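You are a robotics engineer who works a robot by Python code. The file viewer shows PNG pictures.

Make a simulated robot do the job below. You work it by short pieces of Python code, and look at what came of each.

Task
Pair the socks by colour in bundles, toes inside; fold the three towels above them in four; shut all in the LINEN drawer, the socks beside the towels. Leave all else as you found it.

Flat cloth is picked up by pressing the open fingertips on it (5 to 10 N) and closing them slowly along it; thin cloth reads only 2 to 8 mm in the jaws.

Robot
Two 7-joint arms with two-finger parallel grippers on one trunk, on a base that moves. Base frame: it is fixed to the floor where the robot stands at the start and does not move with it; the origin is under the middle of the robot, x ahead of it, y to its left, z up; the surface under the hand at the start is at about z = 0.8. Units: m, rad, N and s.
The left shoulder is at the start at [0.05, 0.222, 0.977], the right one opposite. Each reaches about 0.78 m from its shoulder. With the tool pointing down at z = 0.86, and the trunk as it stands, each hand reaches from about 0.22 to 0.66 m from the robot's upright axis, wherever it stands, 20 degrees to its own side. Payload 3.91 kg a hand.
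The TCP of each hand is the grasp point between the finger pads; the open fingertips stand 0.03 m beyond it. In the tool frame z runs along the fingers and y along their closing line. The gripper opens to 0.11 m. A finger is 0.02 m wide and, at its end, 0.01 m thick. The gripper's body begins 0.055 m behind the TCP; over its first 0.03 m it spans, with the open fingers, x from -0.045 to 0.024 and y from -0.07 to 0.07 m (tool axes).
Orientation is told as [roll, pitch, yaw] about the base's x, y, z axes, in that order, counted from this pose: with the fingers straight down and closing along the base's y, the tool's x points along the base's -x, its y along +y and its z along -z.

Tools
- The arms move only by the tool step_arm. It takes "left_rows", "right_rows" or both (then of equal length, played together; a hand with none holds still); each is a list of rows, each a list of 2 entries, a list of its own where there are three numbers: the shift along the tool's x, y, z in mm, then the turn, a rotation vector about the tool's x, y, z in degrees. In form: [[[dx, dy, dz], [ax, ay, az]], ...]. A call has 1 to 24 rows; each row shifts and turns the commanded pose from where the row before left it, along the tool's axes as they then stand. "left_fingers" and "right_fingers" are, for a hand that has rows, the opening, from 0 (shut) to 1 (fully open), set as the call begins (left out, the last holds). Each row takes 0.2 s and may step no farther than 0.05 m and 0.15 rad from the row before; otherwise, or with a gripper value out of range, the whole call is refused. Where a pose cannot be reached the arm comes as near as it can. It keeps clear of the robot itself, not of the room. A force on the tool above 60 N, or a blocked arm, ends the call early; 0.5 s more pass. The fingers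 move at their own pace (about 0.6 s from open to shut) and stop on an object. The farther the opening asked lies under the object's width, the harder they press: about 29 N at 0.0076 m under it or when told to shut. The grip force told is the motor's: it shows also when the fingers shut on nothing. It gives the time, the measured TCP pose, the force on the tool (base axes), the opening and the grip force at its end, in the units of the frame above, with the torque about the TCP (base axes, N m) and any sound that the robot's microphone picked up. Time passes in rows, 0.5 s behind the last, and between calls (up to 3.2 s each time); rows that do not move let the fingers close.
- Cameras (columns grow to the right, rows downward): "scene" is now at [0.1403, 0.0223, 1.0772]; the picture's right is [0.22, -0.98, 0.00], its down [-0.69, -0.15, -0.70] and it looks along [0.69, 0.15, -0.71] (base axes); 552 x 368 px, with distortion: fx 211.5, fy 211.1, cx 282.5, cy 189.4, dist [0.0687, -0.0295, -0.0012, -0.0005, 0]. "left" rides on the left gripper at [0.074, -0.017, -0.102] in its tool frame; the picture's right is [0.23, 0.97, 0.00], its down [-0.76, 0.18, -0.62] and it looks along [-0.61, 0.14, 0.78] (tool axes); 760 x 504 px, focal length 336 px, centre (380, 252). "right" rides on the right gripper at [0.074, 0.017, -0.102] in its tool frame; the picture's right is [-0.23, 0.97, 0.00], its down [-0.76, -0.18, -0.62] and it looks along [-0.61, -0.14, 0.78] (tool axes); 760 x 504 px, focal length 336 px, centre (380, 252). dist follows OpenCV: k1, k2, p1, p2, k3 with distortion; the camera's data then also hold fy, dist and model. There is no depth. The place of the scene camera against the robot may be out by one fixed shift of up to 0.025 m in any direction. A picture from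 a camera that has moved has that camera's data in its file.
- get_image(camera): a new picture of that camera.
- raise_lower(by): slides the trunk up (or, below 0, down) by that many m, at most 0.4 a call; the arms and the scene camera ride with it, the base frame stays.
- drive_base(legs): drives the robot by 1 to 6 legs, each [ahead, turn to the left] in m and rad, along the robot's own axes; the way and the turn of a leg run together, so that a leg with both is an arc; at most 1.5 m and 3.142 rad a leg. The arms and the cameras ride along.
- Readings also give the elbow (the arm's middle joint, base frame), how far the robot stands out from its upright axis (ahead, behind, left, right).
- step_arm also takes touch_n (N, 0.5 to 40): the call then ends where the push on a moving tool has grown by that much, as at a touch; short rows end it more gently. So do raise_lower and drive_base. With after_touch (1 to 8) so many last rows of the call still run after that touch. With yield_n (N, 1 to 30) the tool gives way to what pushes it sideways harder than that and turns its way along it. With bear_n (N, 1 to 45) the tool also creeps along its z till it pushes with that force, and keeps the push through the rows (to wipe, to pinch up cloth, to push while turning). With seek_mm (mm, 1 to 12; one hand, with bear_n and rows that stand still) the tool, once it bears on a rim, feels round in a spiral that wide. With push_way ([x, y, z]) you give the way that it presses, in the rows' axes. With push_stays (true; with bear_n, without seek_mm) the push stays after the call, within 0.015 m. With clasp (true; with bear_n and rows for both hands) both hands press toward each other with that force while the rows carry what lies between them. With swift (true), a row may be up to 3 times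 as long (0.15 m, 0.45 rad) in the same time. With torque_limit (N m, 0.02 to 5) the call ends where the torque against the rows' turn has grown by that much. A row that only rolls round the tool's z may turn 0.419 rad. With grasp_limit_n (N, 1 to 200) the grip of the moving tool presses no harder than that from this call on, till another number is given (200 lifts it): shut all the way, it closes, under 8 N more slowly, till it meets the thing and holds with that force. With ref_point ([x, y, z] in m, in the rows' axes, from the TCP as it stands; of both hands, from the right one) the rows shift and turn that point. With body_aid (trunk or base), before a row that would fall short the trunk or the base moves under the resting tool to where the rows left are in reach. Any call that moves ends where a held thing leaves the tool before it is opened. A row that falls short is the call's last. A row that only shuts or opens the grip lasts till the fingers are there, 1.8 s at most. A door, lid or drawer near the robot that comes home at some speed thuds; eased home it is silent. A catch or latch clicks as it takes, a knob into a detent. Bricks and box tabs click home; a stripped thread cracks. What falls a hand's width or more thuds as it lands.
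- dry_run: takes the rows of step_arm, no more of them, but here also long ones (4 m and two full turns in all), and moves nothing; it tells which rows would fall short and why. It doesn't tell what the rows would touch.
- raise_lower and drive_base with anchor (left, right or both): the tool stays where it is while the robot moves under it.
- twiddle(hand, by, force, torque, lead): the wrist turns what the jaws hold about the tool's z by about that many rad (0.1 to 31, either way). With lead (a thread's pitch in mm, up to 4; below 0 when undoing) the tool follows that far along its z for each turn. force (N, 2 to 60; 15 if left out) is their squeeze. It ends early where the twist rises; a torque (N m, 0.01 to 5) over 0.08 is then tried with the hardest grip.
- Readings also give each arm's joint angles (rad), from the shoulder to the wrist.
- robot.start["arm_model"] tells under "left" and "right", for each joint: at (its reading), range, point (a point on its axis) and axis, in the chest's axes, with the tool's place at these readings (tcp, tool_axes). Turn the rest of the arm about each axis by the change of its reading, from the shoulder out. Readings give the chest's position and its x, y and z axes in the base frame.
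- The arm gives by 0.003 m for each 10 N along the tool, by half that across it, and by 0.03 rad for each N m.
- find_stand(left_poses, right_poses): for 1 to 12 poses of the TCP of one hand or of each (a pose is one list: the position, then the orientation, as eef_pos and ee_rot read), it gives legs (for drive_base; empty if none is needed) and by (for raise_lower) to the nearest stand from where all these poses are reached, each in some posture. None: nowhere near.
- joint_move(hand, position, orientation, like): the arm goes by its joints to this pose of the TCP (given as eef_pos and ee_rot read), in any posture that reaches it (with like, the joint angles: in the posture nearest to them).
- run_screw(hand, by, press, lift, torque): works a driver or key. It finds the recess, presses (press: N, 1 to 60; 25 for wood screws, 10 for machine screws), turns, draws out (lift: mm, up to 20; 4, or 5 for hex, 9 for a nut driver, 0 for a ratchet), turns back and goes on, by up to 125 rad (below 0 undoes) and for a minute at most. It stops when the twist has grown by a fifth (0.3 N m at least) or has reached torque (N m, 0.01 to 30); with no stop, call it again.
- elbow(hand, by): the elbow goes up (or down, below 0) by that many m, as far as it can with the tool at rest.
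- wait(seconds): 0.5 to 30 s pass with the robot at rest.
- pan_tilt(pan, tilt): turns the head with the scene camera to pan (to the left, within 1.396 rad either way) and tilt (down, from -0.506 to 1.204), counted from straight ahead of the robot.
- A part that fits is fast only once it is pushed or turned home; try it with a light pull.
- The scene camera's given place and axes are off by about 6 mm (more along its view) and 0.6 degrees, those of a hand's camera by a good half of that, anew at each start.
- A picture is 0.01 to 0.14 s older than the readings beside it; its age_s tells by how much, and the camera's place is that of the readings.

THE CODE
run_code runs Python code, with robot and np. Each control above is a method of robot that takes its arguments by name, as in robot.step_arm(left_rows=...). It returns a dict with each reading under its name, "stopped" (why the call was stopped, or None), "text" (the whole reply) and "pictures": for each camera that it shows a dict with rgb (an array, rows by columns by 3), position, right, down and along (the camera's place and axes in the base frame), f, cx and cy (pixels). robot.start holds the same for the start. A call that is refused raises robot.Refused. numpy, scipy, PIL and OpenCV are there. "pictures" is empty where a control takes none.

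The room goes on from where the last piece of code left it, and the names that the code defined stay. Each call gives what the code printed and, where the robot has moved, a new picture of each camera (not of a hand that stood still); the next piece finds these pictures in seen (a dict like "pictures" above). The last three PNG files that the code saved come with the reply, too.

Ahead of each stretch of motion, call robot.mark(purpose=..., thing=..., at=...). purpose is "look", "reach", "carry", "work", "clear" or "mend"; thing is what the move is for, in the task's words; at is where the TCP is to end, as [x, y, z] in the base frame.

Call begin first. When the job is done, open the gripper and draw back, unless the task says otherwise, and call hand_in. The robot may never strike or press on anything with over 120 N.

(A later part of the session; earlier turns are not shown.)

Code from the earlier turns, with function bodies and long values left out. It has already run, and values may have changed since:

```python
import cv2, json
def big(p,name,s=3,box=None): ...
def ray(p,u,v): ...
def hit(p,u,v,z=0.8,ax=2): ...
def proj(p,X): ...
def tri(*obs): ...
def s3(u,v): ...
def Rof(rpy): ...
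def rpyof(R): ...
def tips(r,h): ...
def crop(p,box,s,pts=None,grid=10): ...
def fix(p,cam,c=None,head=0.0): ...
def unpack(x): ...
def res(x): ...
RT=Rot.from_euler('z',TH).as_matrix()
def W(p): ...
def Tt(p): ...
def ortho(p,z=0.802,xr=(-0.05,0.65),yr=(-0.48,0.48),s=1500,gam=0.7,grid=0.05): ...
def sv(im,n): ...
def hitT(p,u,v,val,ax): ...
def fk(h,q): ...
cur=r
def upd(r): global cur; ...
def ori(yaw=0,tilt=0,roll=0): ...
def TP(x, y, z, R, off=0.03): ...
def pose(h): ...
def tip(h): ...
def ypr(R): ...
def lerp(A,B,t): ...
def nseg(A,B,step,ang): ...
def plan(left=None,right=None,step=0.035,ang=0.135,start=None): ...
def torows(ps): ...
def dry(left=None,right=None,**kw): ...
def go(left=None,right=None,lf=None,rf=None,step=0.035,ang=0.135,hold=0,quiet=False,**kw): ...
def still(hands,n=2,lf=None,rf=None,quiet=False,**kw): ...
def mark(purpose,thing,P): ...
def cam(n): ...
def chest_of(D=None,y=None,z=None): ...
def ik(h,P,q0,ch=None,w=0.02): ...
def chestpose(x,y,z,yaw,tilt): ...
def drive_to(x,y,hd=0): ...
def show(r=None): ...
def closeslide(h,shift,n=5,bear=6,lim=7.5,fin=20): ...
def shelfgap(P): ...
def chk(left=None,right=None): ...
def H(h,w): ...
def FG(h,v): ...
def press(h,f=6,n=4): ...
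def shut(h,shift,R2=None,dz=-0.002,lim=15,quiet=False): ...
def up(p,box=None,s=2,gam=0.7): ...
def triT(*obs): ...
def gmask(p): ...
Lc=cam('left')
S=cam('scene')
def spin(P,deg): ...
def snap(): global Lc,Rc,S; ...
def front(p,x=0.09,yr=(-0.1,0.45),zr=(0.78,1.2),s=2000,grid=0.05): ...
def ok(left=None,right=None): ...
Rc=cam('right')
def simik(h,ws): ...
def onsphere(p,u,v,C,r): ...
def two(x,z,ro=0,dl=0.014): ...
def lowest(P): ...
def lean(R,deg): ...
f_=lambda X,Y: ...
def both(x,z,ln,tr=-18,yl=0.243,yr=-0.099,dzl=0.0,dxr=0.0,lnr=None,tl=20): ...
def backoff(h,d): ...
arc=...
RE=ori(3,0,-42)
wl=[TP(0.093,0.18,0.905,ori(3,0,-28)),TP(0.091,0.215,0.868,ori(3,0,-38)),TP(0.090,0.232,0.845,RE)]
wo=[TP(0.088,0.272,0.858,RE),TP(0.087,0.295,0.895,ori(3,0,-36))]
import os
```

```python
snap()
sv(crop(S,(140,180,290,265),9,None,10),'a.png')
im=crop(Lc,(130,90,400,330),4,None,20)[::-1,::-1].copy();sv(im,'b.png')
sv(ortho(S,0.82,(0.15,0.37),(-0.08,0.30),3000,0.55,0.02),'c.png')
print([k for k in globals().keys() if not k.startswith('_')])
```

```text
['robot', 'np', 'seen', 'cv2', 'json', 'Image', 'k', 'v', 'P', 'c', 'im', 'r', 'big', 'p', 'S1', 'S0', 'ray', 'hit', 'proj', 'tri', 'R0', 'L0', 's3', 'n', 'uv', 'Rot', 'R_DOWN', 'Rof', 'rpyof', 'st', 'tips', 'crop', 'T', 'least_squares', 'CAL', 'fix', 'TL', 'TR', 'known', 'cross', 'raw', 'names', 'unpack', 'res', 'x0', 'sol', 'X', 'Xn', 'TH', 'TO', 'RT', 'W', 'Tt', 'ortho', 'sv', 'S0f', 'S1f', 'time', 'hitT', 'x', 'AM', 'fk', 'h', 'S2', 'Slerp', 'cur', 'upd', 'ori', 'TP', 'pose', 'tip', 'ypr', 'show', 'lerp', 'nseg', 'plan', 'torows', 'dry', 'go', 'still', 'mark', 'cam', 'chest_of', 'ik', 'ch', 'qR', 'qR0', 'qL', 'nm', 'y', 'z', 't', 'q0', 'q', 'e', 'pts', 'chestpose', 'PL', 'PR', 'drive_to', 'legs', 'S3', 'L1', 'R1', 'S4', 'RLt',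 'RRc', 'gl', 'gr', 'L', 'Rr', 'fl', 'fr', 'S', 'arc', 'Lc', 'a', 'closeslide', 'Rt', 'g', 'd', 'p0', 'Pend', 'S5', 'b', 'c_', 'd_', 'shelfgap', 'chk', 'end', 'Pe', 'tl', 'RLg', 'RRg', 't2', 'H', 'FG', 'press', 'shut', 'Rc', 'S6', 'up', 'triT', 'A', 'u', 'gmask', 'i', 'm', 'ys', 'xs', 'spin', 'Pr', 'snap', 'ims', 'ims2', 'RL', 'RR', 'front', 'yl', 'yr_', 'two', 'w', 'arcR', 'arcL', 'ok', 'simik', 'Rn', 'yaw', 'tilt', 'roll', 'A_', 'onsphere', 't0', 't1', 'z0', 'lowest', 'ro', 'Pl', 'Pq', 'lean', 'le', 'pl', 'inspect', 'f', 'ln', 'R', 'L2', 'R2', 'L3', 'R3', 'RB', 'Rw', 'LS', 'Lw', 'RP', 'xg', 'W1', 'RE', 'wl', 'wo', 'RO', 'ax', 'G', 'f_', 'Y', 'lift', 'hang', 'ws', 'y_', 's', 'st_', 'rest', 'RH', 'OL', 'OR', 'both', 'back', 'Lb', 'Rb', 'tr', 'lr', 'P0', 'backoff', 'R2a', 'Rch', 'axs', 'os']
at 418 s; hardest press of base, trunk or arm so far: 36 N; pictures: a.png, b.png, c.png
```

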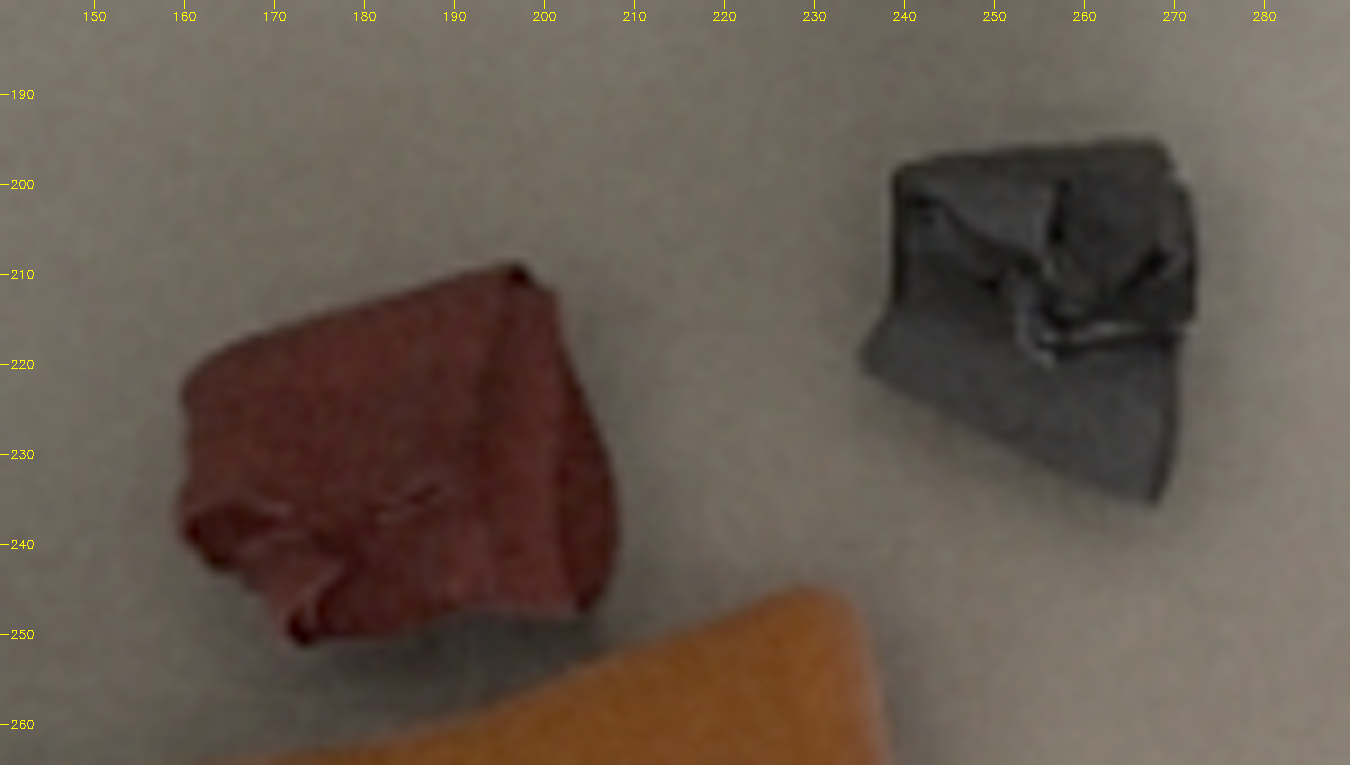

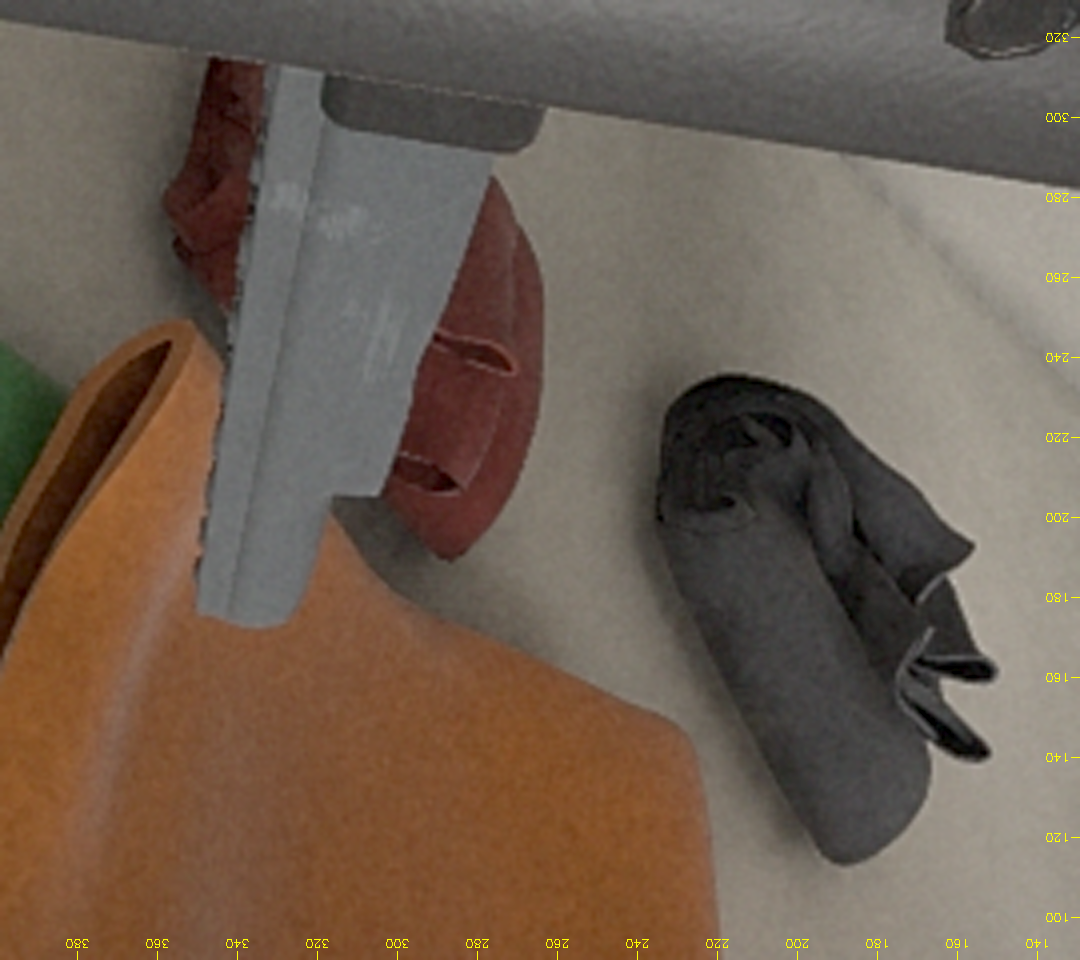

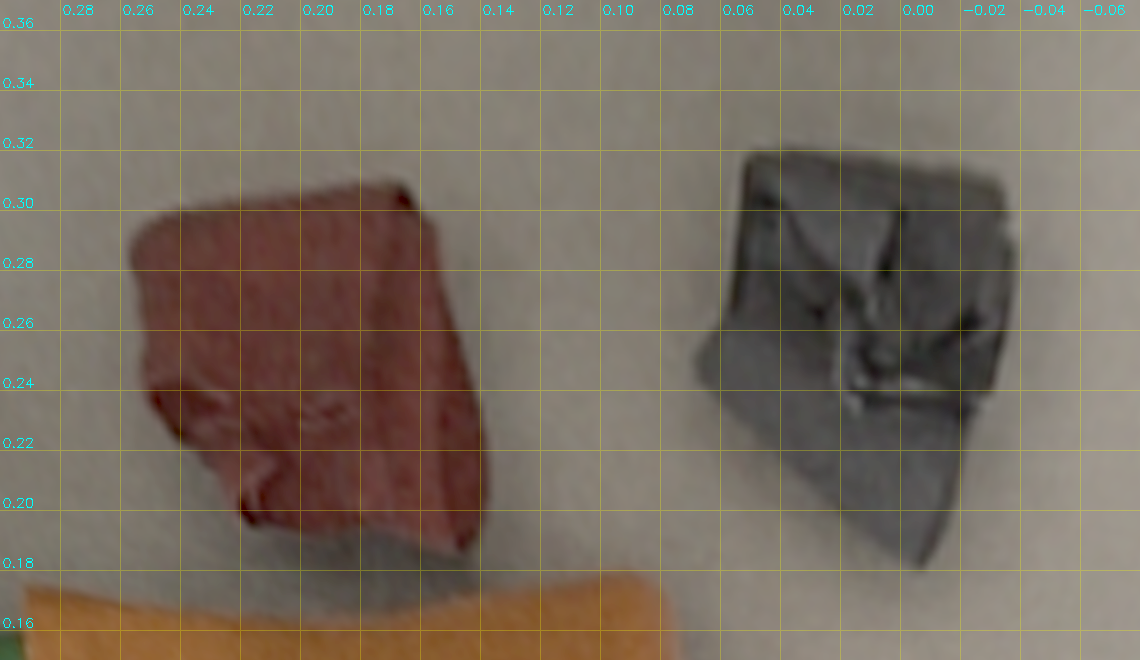

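```python
RG=ori(172,-20,0)
Pa=TP(0.235,0.0,0.905,RG)
q0=np.array(cur['right_joint angles'])
qa,e,pts=ik('right',Pa,[0.95,0.3,-1.54,1.75,-2.18,1.3,1.47]);print(np.round(qa,2),e,np.round(pts[3],2))
def jpath(h,q0,q1,n=8):
    c,Rch=chest_of()
    for s in np.linspace(0,1,n+1):
        p,R,pts,_=fk(h,q0+(q1-q0)*s);P=(c+Rch@p,Rch@R)
        print(round(s,2),'tip',np.round(Tt(P[0]+0.03*P[1][:,2]),3),'low',lowest(P),'shelf',round(shelfgap(P),3),'elb',np.round(Tt(c+Rch@pts[3]),2))
jpath('right',q0,qa)
for ws in ([Pa],[TP(0.14,-0.25,0.91,ori(-130,0,0)),Pa],[TP(0.14,-0.25,0.91,lean(ori(-130,-15,0),15)),Pa]):
    simik('right',ws);chk(None,ws)
```

```text
[ 1.2   0.38 -1.52  1.75 -2.28  1.53  1.53] 2.7469204535969668e-05 [ 0.09 -0.27  1.12]
0.0 tip [ 0.046 -0.325  0.91 ] low 0.956 shelf 0.245 elb [-0.07 -0.41  1.38]
0.12 tip [ 0.064 -0.363  0.883] low 0.939 shelf 0.248 elb [-0.12 -0.45  1.34]
0.25 tip [ 0.079 -0.369  0.845] low 0.893 shelf 0.244 elb [-0.16 -0.47  1.28]
0.38 tip [ 0.101 -0.339  0.807] low 0.858 shelf 0.227 elb [-0.16 -0.48  1.21]
0.5 tip [ 0.132 -0.279  0.781] low 0.829 shelf 0.209 elb [-0.14 -0.47  1.15]
0.62 tip [ 0.166 -0.201  0.778] low 0.825 shelf 0.183 elb [-0.09 -0.44  1.1 ]
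0.75 tip [ 0.197 -0.122  0.8  ] low 0.853 shelf 0.146 elb [-0.03 -0.39  1.08]
0.88 tip [ 0.221 -0.053  0.844] low 0.904 shelf 0.094 elb [ 0.04 -0.33  1.09]
1.0 tip [ 0.235 -0.     0.905] low 0.969 shelf 0.042 elb [ 0.09 -0.27  1.12]
right q [-1.08  2.5   0.78  2.14 -1.92  0.75  1.71] maxerr 0.1243 elb [ 0.05 -0.35  1.33] wrist [ 0.13 -0.12  1.17] wrist zmin 1.099
shelf gap {'right': np.float64(0.042)} DRY every row is in reach
right q [-1.12  2.53  0.8   2.11 -1.91  0.77  1.73] maxerr 0.1135 elb [ 0.06 -0.34  1.33] wrist [ 0.13 -0.11  1.16] wrist zmin 1.104
shelf gap {'right': np.float64(0.042)} DRY right hand would fall short: row 1, 2 (row 1: joint 2 at its end (1 is at the shoulder); short by 0.064 m and 0.436 rad; another posture of the arm reaches the last pose; with body_aid the robot looks for a place from which the rows are in reach)
right q [-1.08  2.53  0.77  2.13 -1.9   0.74  1.72] maxerr 0.1204 elb [ 0.05 -0.34  1.33] wrist [ 0.13 -0.11  1.17] wrist zmin 1.1
shelf gap {'right': np.float64(0.042)} DRY every row is in reach
at 418 s; hardest press of base, trunk or arm so far: 36 N; pictures: scene
```

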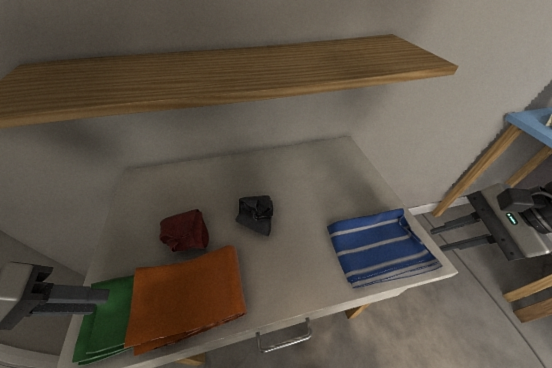

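```python
Pa=TP(0.243,0.015,0.885,RG);ok(None,[Pa])
mark('reach','grey socks',TP(0.272,0.013,0.805,RG))
go(None,[Pa],rf=1.0,step=0.035)
snap();sv(crop(Rc,(200,20,560,300),3,None,20),'a.png');sv(ortho(Rc,0.815,(0.16,0.34),(-0.08,0.11),4500,0.5,0.02),'b.png')
```

```text
shelf gap {'right': np.float64(0.051)} DRY every row is in reach
rows 13
t 421.2 stopped: None
  left tip [0.0864 0.2951 0.8948] ypr [  3.2   0.4 -36.1] F [0.1, 2.9, 0.7] w 0.0329 g 0.0 q [0.59, 1.46, -1.1, 2.03, 1.9, -0.86, 0.3] elb [-0.15  0.56  1.19]
  right tip [0.2423 0.0151 0.8836] ypr [172.1 -19.9   0.5] F [0.4, 0.6, 0.3] w 0.1099 g 0.0 q [0.79, 0.21, -1.07, 1.65, -2.68, 1.74, 1.21] elb [ 0.04 -0.22  1.03]
at 421 s; hardest press of base, trunk or arm so far: 36 N; pictures: scene, right, a.png, b.png
```

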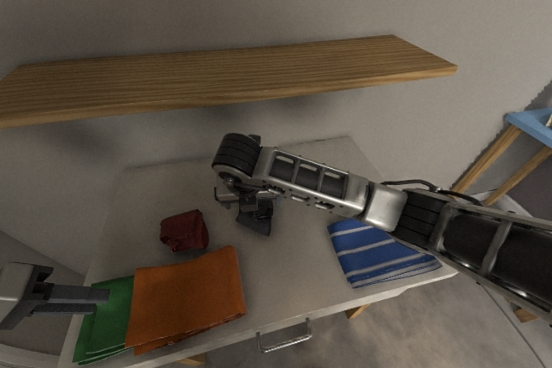

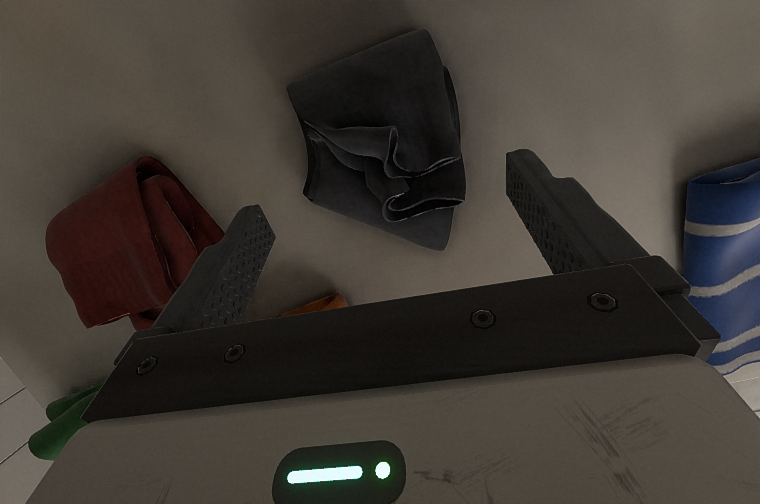

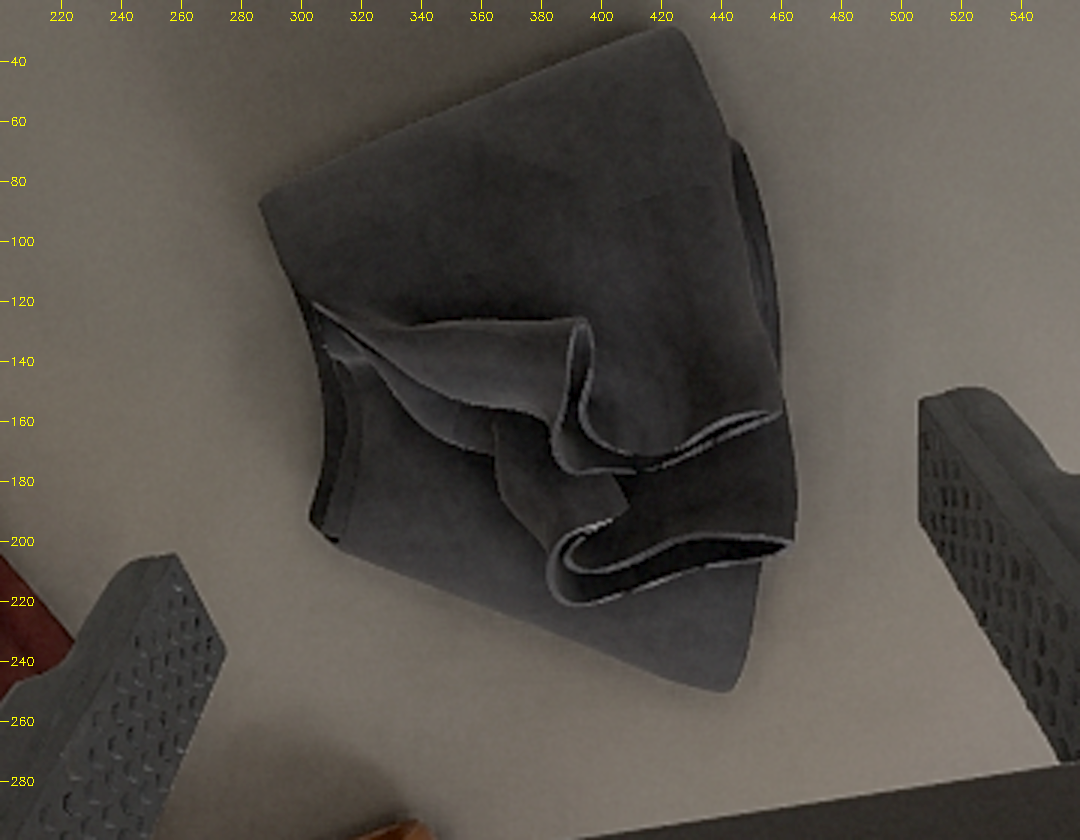

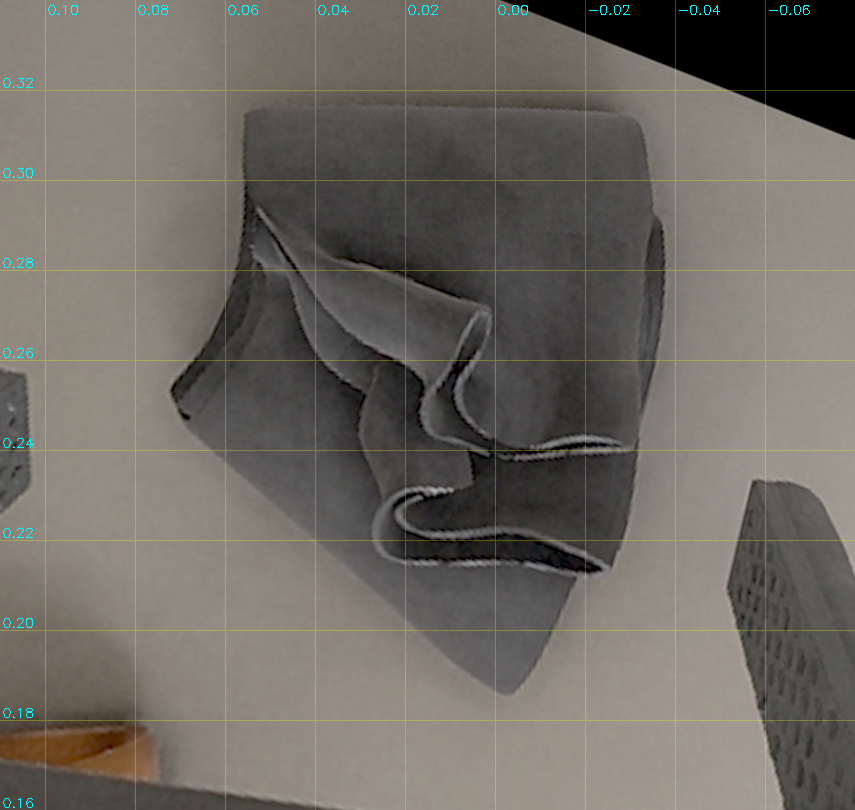

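```python
RG=ori(176,-20,0);G=np.array([0.281,0.0105,0.8052]);ax=RT.T@RG[:,2]
ws=[TP(*(G-0.045*ax),RG),TP(*G,RG)];ok(None,ws)
go(None,ws,step=[0.025,0.015],quiet=True)
mark('reach','grey socks',ws[-1])
still(['right'],16,rf=0.2,grasp_limit_n=10)
snap();sv(crop(Rc,(220,20,540,300),4,None,20),'a.png')
```

```text
shelf gap {'right': np.float64(0.052)} DRY every row is in reach
t 431.1 stopped: None
  left tip [0.0863 0.2953 0.8948] ypr [  3.1   0.4 -36.1] F [0.3, 2.9, 0.9] w 0.0329 g 0.1 q [0.59, 1.46, -1.09, 2.03, 1.9, -0.87, 0.3] elb [-0.15  0.56  1.19]
  right tip [0.2812 0.0109 0.8056] ypr [175.9 -20.2  -0.3] F [0.8, 1.6, 3.4] w 0.0263 g 8.1 q [0.84, 0.22, -1.23, 1.36, -2.61, 1.38, 1.14] elb [ 0.05 -0.22  1.03]
at 431 s; hardest press of base, trunk or arm so far: 36 N; pictures: scene, right, a.png
```

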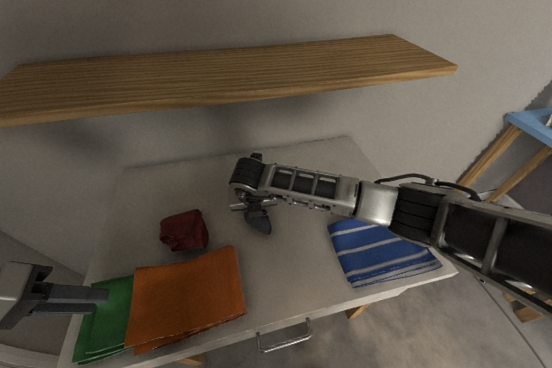

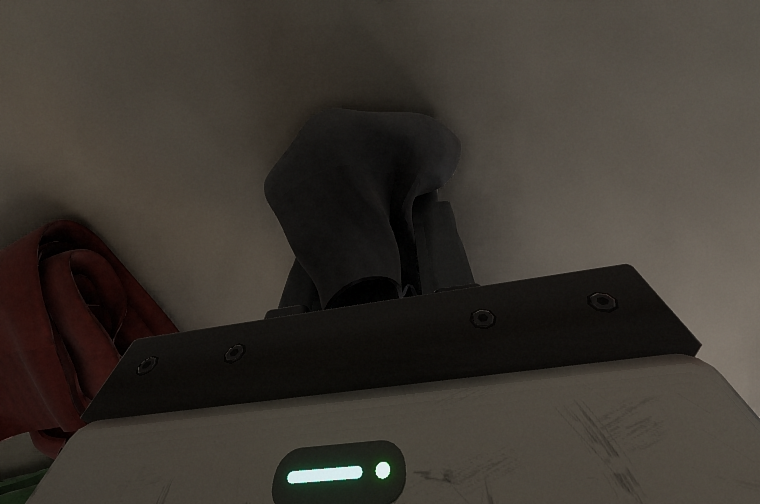

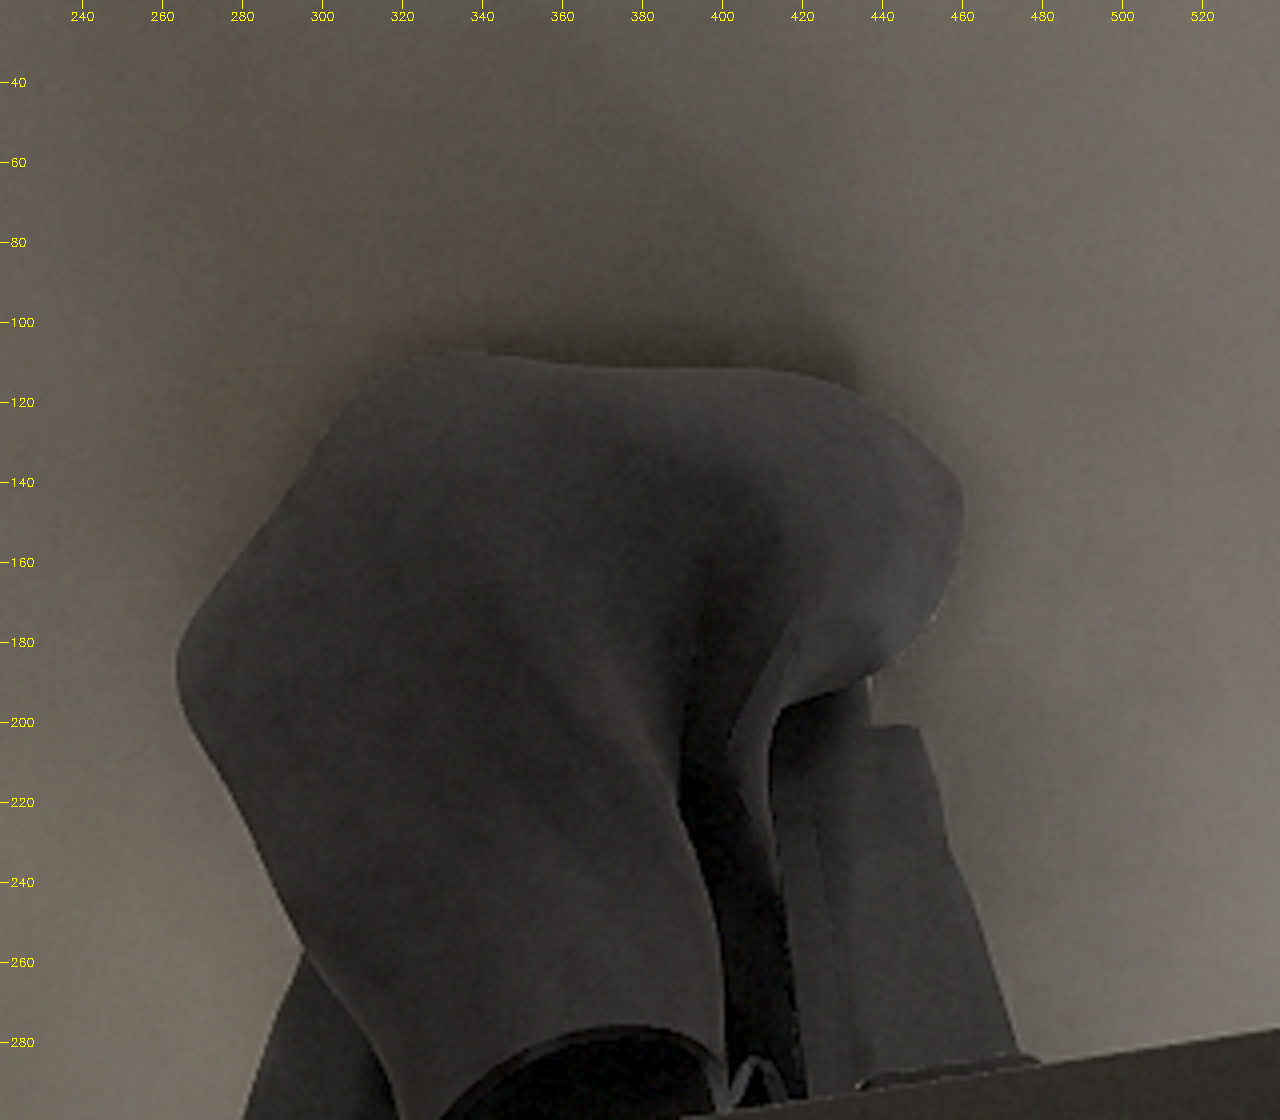

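```python
ws=[TP(0.262,0.008,0.855,RG),TP(0.14,-0.06,0.93,ori(176,-30,0))];ok(None,ws)
mark('carry','grey socks',ws[-1])
go(None,ws,rf=0.1,step=[0.018,0.03],grasp_limit_n=14)
snap();sv(crop(S,(230,150,380,280),8,None,10),'a.png');sv(up(Lc,(0,0,380,260),3,0.55),'b.png')
```

```text
shelf gap {'right': np.float64(0.067)} DRY every row is in reach
rows 9
t 433.4 stopped: None
  left tip [0.0865 0.2954 0.8945] ypr [  3.1   0.4 -36.1] F [0.4, 3.0, 1.1] w 0.0329 g 0.1 q [0.59, 1.46, -1.1, 2.03, 1.9, -0.86, 0.3] elb [-0.15  0.56  1.19]
  right tip [ 0.1405 -0.0607  0.9298] ypr [176.  -29.9   0.1] F [1.4, 1.5, -1.0] w 0.0218 g 12.2 q [1.03, 0.64, -1.5, 2.33, -2.58, 1.74, 1.65] elb [ 0.04 -0.34  1.1 ]
at 434 s; hardest press of base, trunk or arm so far: 36 N; pictures: scene, right, a.png, b.png
```

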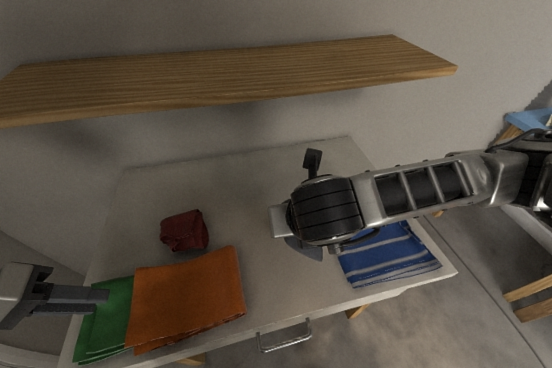

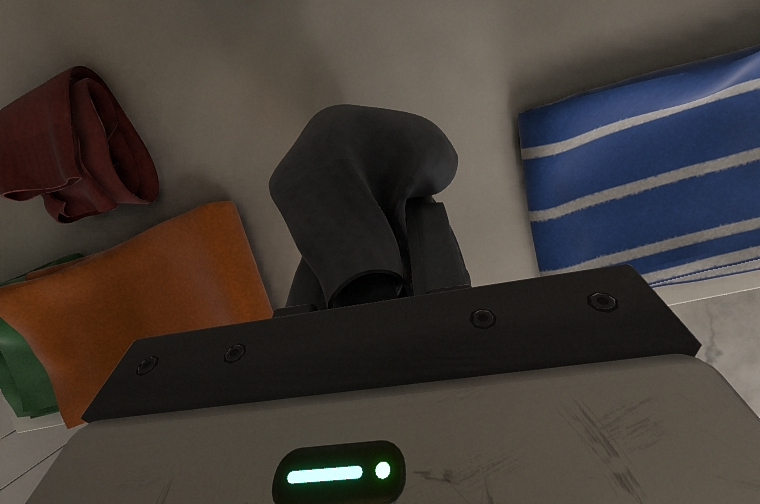

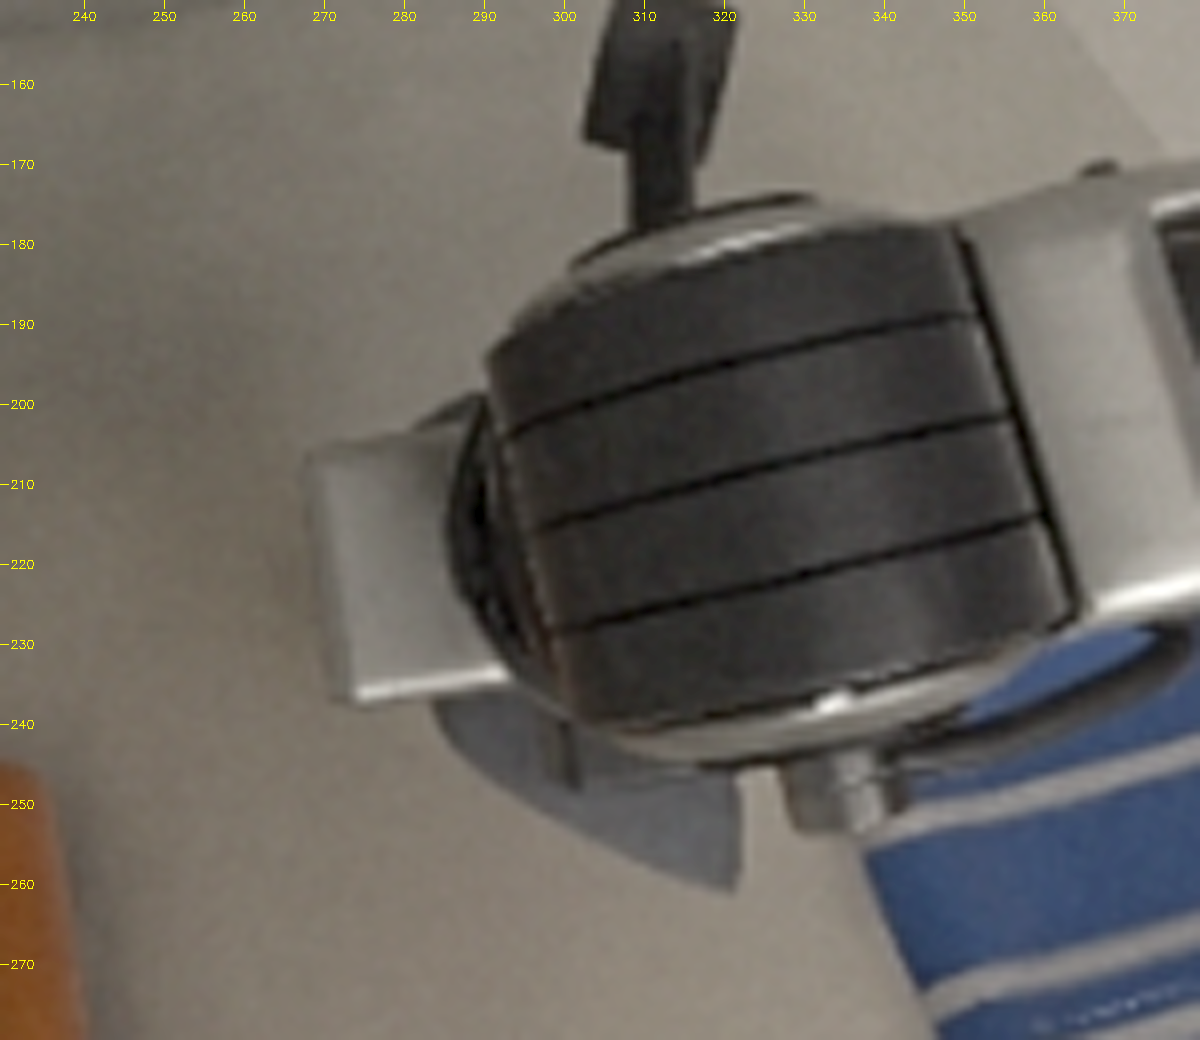

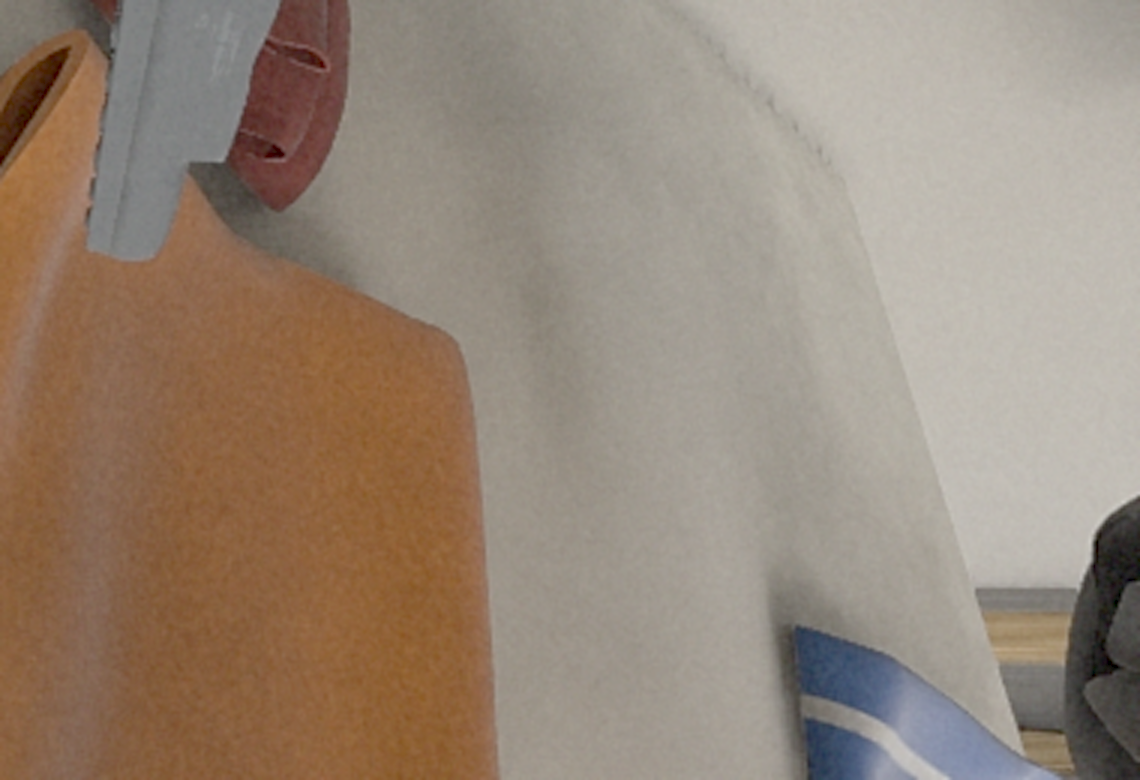

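```python
def virt(ws,D,zc):
    c=Tt(np.array(cur['chest position']));off=RT@np.array([c[0]+D,0,c[2]-zc]);return [(p+off,R) for p,R in ws]
for D,zc in((0.57,1.05),(0.57,1.10),(0.53,1.10)):
  for nm,R in(('-90',lean(ori(-90,25,0),55)),('90',lean(ori(90,-25,0),55))):
    ws=[TP(-0.08,0.06,0.76,R),TP(-0.02,0.0,0.70,R),TP(-0.32,0.0,0.70,R)]
    print(D,zc,nm,end=' ');simik('left',virt(ws[:2],D,zc));simik('left',virt(ws,D,zc));dry(virt(ws,D,zc),None)
```

```text
0.57 1.05 -90 left q [ 0.88  0.35 -1.46  1.55  0.01 -0.75 -0.13] maxerr 0.0 elb [0.04 0.35 1.05] wrist [0.16 0.09 0.99] wrist zmin 0.992
left q [ 0.36  0.44 -1.75  2.23 -0.7  -1.39 -0.01] maxerr 0.0 elb [-0.09  0.38  0.97] wrist [-0.14  0.09  0.99] wrist zmin 0.992
DRY left hand would fall short: row 4 (row 4: the arm would meet the robot's body; short by 0.048 m and 0.0 rad; no clear posture reaches the last pose from here; it does with the base -0.1 m ahead and 0.0 to the left; it does with the tool turned by [0.227, 0.454, -0.122] rad about the base axes; with body_aid the robot looks for a place from which the rows are in reach)
0.57 1.05 90 left q [ 0.5   0.21 -0.94  1.55  0.04 -0.76  2.43] maxerr 0.0002 elb [-0.03  0.31  0.97] wrist [0.16 0.09 0.99] wrist zmin 0.992
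left q [-0.27  0.38 -1.18  2.23 -0.79 -0.98  2.66] maxerr 0.0002 elb [-0.25  0.36  0.95] wrist [-0.14  0.09  0.99] wrist zmin 0.992
DRY left hand would fall short: row 3 (row 3: the arm would meet the robot's body; short by 0.052 m and 0.0 rad; no clear posture reaches the last pose from here; it does with the base -0.1 m ahead and 0.0 to the left; it does with the tool turned by [-0.297, 0.035, -0.419] rad about the base axes; with body_aid the robot looks for a place from which the rows are in reach)
0.57 1.1 -90 left q [ 0.79  0.3  -1.46  1.39 -0.12 -0.63 -0.06] maxerr 0.0 elb [0.02 0.34 1.03] wrist [0.16 0.09 0.94] wrist zmin 0.942
left q [ 0.25  0.46 -1.69  2.06 -0.79 -1.22  0.06] maxerr 0.0 elb [-0.12  0.38  0.96] wrist [-0.14  0.09  0.94] wrist zmin 0.942
DRY left hand would fall short: row 4 (row 4: the arm would meet the robot's body; short by 0.048 m and 0.0 rad; no clear posture reaches the last pose from here; it does with the base -0.1 m ahead and 0.0 to the left; it does with the tool turned by [0.227, 0.454, -0.122] rad about the base axes; with body_aid the robot looks for a place from which the rows are in reach)
0.57 1.1 90 left q [ 0.41  0.13 -0.86  1.39 -0.02 -0.6   2.34] maxerr 0.0002 elb [-0.05  0.29  0.96] wrist [0.16 0.09 0.94] wrist zmin 0.942
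left q [-0.5   0.27 -0.93  2.06 -0.84 -0.66  2.57] maxerr 0.0002 elb [-0.31  0.33  0.97] wrist [-0.14  0.09  0.94] wrist zmin 0.942
DRY left hand would fall short: row 3 (row 3: the arm would meet the robot's body; short by 0.086 m and 0.0 rad; no clear posture reaches the last pose from here; it does with the base -0.1 m ahead and 0.0 to the left; it does with the tool turned by [-0.297, 0.035, -0.419] rad about the base axes; with body_aid the robot looks for a place from which the rows are in reach)
0.53 1.1 -90 left q [ 0.74  0.35 -1.49  1.54 -0.2  -0.74 -0.01] maxerr 0.0 elb [0.01 0.35 1.02] wrist [0.12 0.09 0.94] wrist zmin 0.942
left q [ 0.19  0.45 -1.78  2.07 -0.89 -1.3   0.09] maxerr 0.0 elb [-0.13  0.38  0.96] wrist [-0.18  0.09  0.94] wrist zmin 0.942
DRY left hand would fall short: row 4 (row 4: the arm would meet the robot's body; short by 0.088 m and 0.0 rad; no clear posture reaches the last pose from here; it does with the base -0.1 m ahead and 0.0 to the left; with body_aid the robot looks for a place from which the rows are in reach)
0.53 1.1 90 left q [ 0.3   0.17 -0.86  1.54 -0.11 -0.66  2.38] maxerr 0.0002 elb [-0.08  0.3   0.95] wrist [0.12 0.09 0.94] wrist zmin 0.942
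left q [-0.62  0.28 -0.95  2.07 -1.02 -0.62  2.68] maxerr 0.0002 elb [-0.34  0.33  0.98] wrist [-0.18  0.09  0.94] wrist zmin 0.942
DRY left hand would fall short: row 3 (row 3: the arm would meet the robot's body; short by 0.129 m and 0.0 rad; no clear posture reaches the last pose from here; it does with the base -0.1 m ahead and 0.0 to the left and the trunk moved by -0.15; with body_aid the robot looks for a place from which the rows are in reach)
at 434 s; hardest press of base, trunk or arm so far: 36 N; pictures: scene
```

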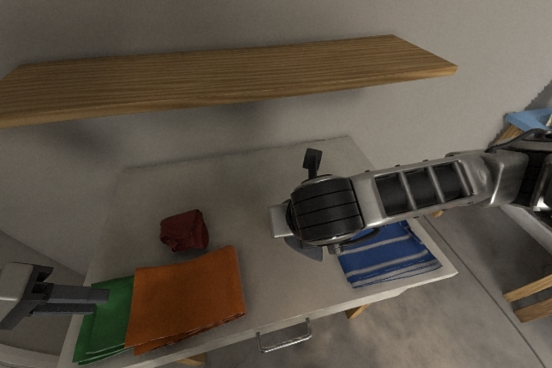

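```python
for D,zc in((0.51,1.08),(0.51,1.12)):
    R=lean(ori(-90,20,0),40);R2=lean(ori(-90,20,0),8)
    ws=[TP(-0.07,0.04,0.78,R),TP(-0.022,0.0,0.695,R),TP(-0.17,0.0,0.695,R),TP(-0.32,0.0,0.692,R2)]
    print(D,zc,end=' ');simik('left',virt(ws,D,zc));dry(virt(ws,D,zc),None)
for D,zc in((0.51,1.08),(0.51,1.0),(0.48,1.08),(0.48,1.02)):
    ch=chest_of(D,0.042,zc);out=[]
    for h,P,q in(('left',TP(0.275,0.2,0.808,ori(185,-50,0)),[0.9,0.5,-1.3,1,1,-1,-2]),('left',TP(0.275,0.2,0.808,ori(5,42,0)),[0.9,0.5,-1.3,1,1,-1,1]),('left',TP(0.10,0.085,0.803,ori(0,22,0)),[0.9,0.5,-1.3,1,1,-1,1]),('left',TP(0.10,0.24,0.803,ori(0,18,0)),[0.9,0.5,-1.3,1,1,-1,1]),('right',TP(0.105,-0.175,0.803,ori(180,-18,0)),[0.9,0.5,-1.3,1,-2,1.5,1.3])):
        q,e,pts=ik(h,P,q,ch);out.append((round(e,3),round(q[3],2)))
    print(D,zc,out)
```

```text
0.51 1.08 left q [ 0.57  0.37 -1.59  2.26  0.39 -1.5   0.13] maxerr 0.0 elb [-0.03  0.36  0.99] wrist [-0.07  0.08  1.04] wrist zmin 1.001
DRY every row is in reach
0.51 1.12 left q [ 0.51  0.39 -1.61  2.15  0.33 -1.38  0.09] maxerr 0.0 elb [-0.05  0.36  0.98] wrist [-0.07  0.08  1.  ] wrist zmin 0.961
DRY every row is in reach
0.51 1.08 [(np.float64(0.0), np.float64(0.14)), (np.float64(0.018), np.float64(0.37)), (np.float64(0.0), np.float64(1.14)), (np.float64(0.0), np.float64(1.26)), (np.float64(0.0), np.float64(1.23))]
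0.51 1.0 [(np.float64(0.0), np.float64(0.55)), (np.float64(0.006), np.float64(0.14)), (np.float64(0.0), np.float64(1.17)), (np.float64(0.0), np.float64(1.29)), (np.float64(0.0), np.float64(1.26))]
0.48 1.08 [(np.float64(0.0), np.float64(0.76)), (np.float64(0.0), np.float64(0.56)), (np.float64(0.0), np.float64(1.32)), (np.float64(0.0), np.float64(1.43)), (np.float64(0.0), np.float64(1.41))]
0.48 1.02 [(np.float64(0.0), np.float64(0.88)), (np.float64(0.0), np.float64(0.68)), (np.float64(0.0), np.float64(1.35)), (np.float64(0.0), np.float64(1.46)), (np.float64(0.0), np.float64(1.44))]
at 434 s; hardest press of base, trunk or arm so far: 36 N; pictures: scene
```

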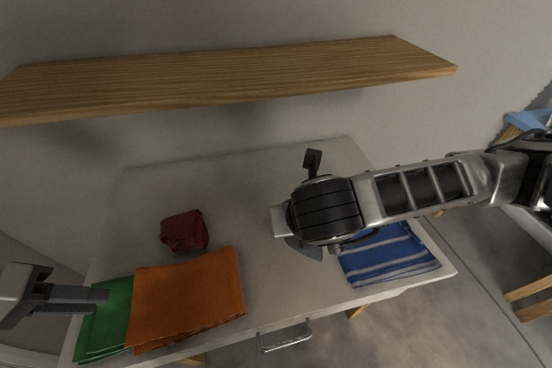

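```python
mark('reach','LINEN drawer',W([-0.178,0.295,0.74]))
r=upd(robot.drive_base(legs=[[-0.266,0]]));print(r['stopped'],cur['robot x, y, heading'],Tt(np.array(cur['chest position'])));print(tip('left'),tip('right'))
if not r['stopped'] and tip('right')[0]<-0.11:
    r=upd(robot.raise_lower(by=-0.15));print(r['stopped'],Tt(np.array(cur['chest position'])))
    upd(robot.pan_tilt(pan=-0.05,tilt=0.95));show();print(cur['stands out'])
snap();sv(cv2.resize(S['rgb'],None,fx=2.5,fy=2.5,interpolation=cv2.INTER_CUBIC),'a.png')
```

```text
None [0.0278, 0.242, -0.103] [-0.4922  0.0395  1.2274]
[-0.1743  0.2922  0.8947] [-0.1215 -0.0635  0.9297]
None [-0.4923  0.0396  1.0783]
t 446.9 stopped: None
  left tip [-0.1745  0.2921  0.7449] ypr [  3.    0.4 -36.1] F [0.3, 2.1, 2.5] w 0.0329 g 0.1 q [0.59, 1.46, -1.09, 2.03, 1.9, -0.86, 0.3] elb [-0.41  0.56  1.04]
  right tip [-0.122  -0.0632  0.7796] ypr [175.9 -29.9   0.1] F [-0.7, 1.7, 0.6] w 0.0218 g 12.4 q [1.03, 0.64, -1.5, 2.33, -2.59, 1.74, 1.65] elb [-0.22 -0.34  0.95]
[0.38, 0.29, 0.58, 0.44]
at 447 s; hardest press of base, trunk or arm so far: 36 N; pictures: scene, right, left, a.png
```

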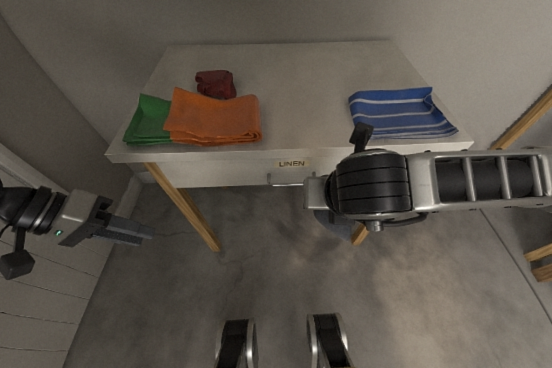

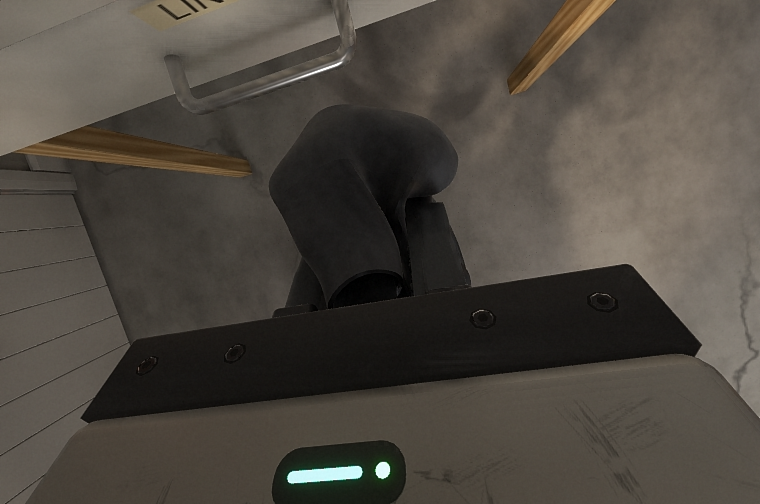

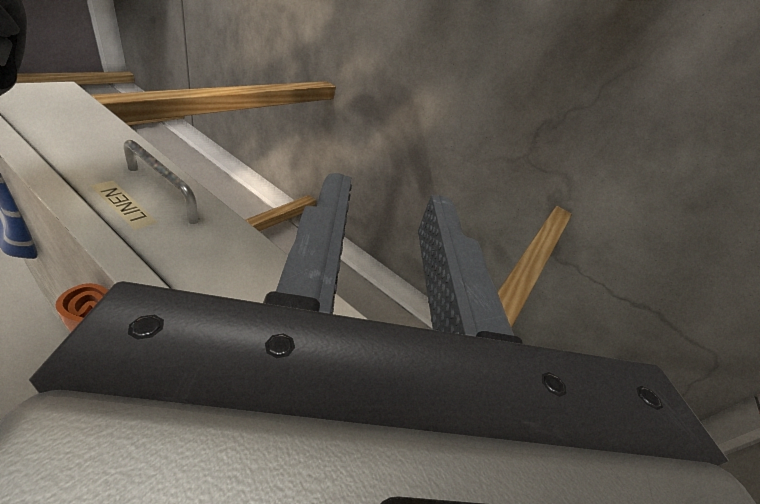

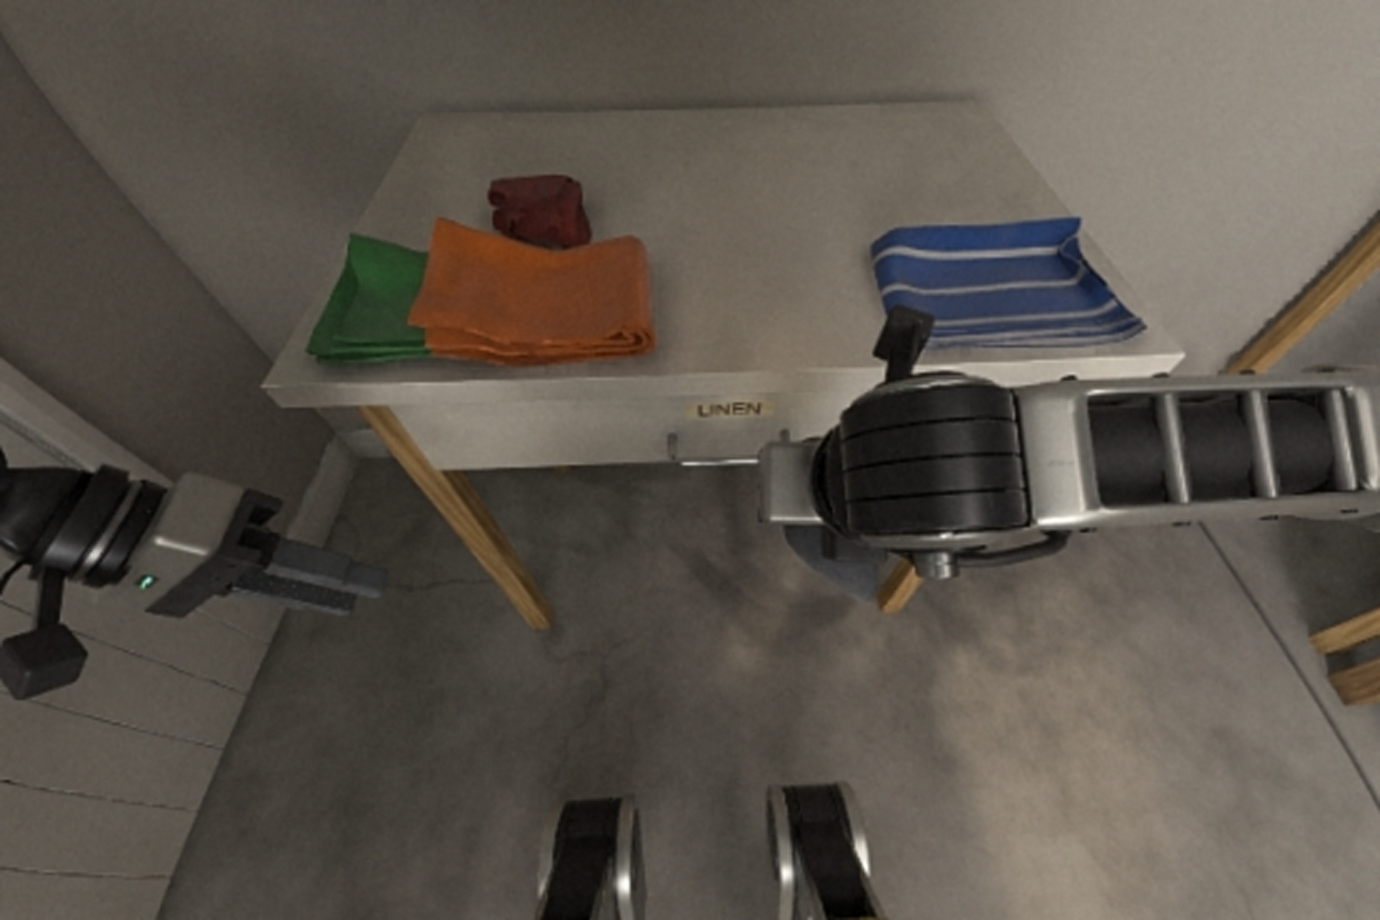

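```python
sv(crop(Rc,(140,0,380,130),5,None,10),'a.png');sv(crop(Lc,(90,120,230,240),8,None,10),'b.png')
print('left post foot',triT((Rc,172,61),(Lc,195,220),(S,269,175)))
print('right post foot',triT((Lc,133,168),(S,313.5,173.5)))
print('left bend',triT((Rc,194,106),(Lc,188,188)))
print('right bend',triT((Rc,344,53),(Lc,131,146)))
for nm,uv in(('FL',(105.5,154)),('FR',(474,141)),('BL',(167,45)),('BR',(391,39.5))):print(nm,np.round(hitT(S,*uv,0.80,2),3))
print('front low',np.round(hitT(S,178,188,0.004,0),3),np.round(hitT(Lc,76,84,0.004,0),3))
```

```text
left post foot (array([0.0063, 0.0581, 0.7033]), [array([ 1.6, -0.6]), array([-0.4, -0.7]), array([-0.6, -0.2])])
right post foot (array([ 0.0052, -0.0613,  0.705 ]), [array([ 0.4, -1. ]), array([-0.1, -0.4])])
left bend (array([-0.0282,  0.0522,  0.7043]), [array([2.9, 2.8]), array([-0.5,  2.1])])
right bend (array([-0.0254, -0.0554,  0.7048]), [array([-0.6, -0.9]), array([ 0.1, -0.5])])
FL [-0.001  0.402  0.8  ]
FR [ 0.001 -0.409  0.8  ]
BL [0.542 0.411 0.8  ]
BR [ 0.547 -0.404  0.8  ]
front low [0.004 0.307 0.662] [ 0.004 -0.305  0.664]
at 447 s; hardest press of base, trunk or arm so far: 36 N; pictures: a.png, b.png
```

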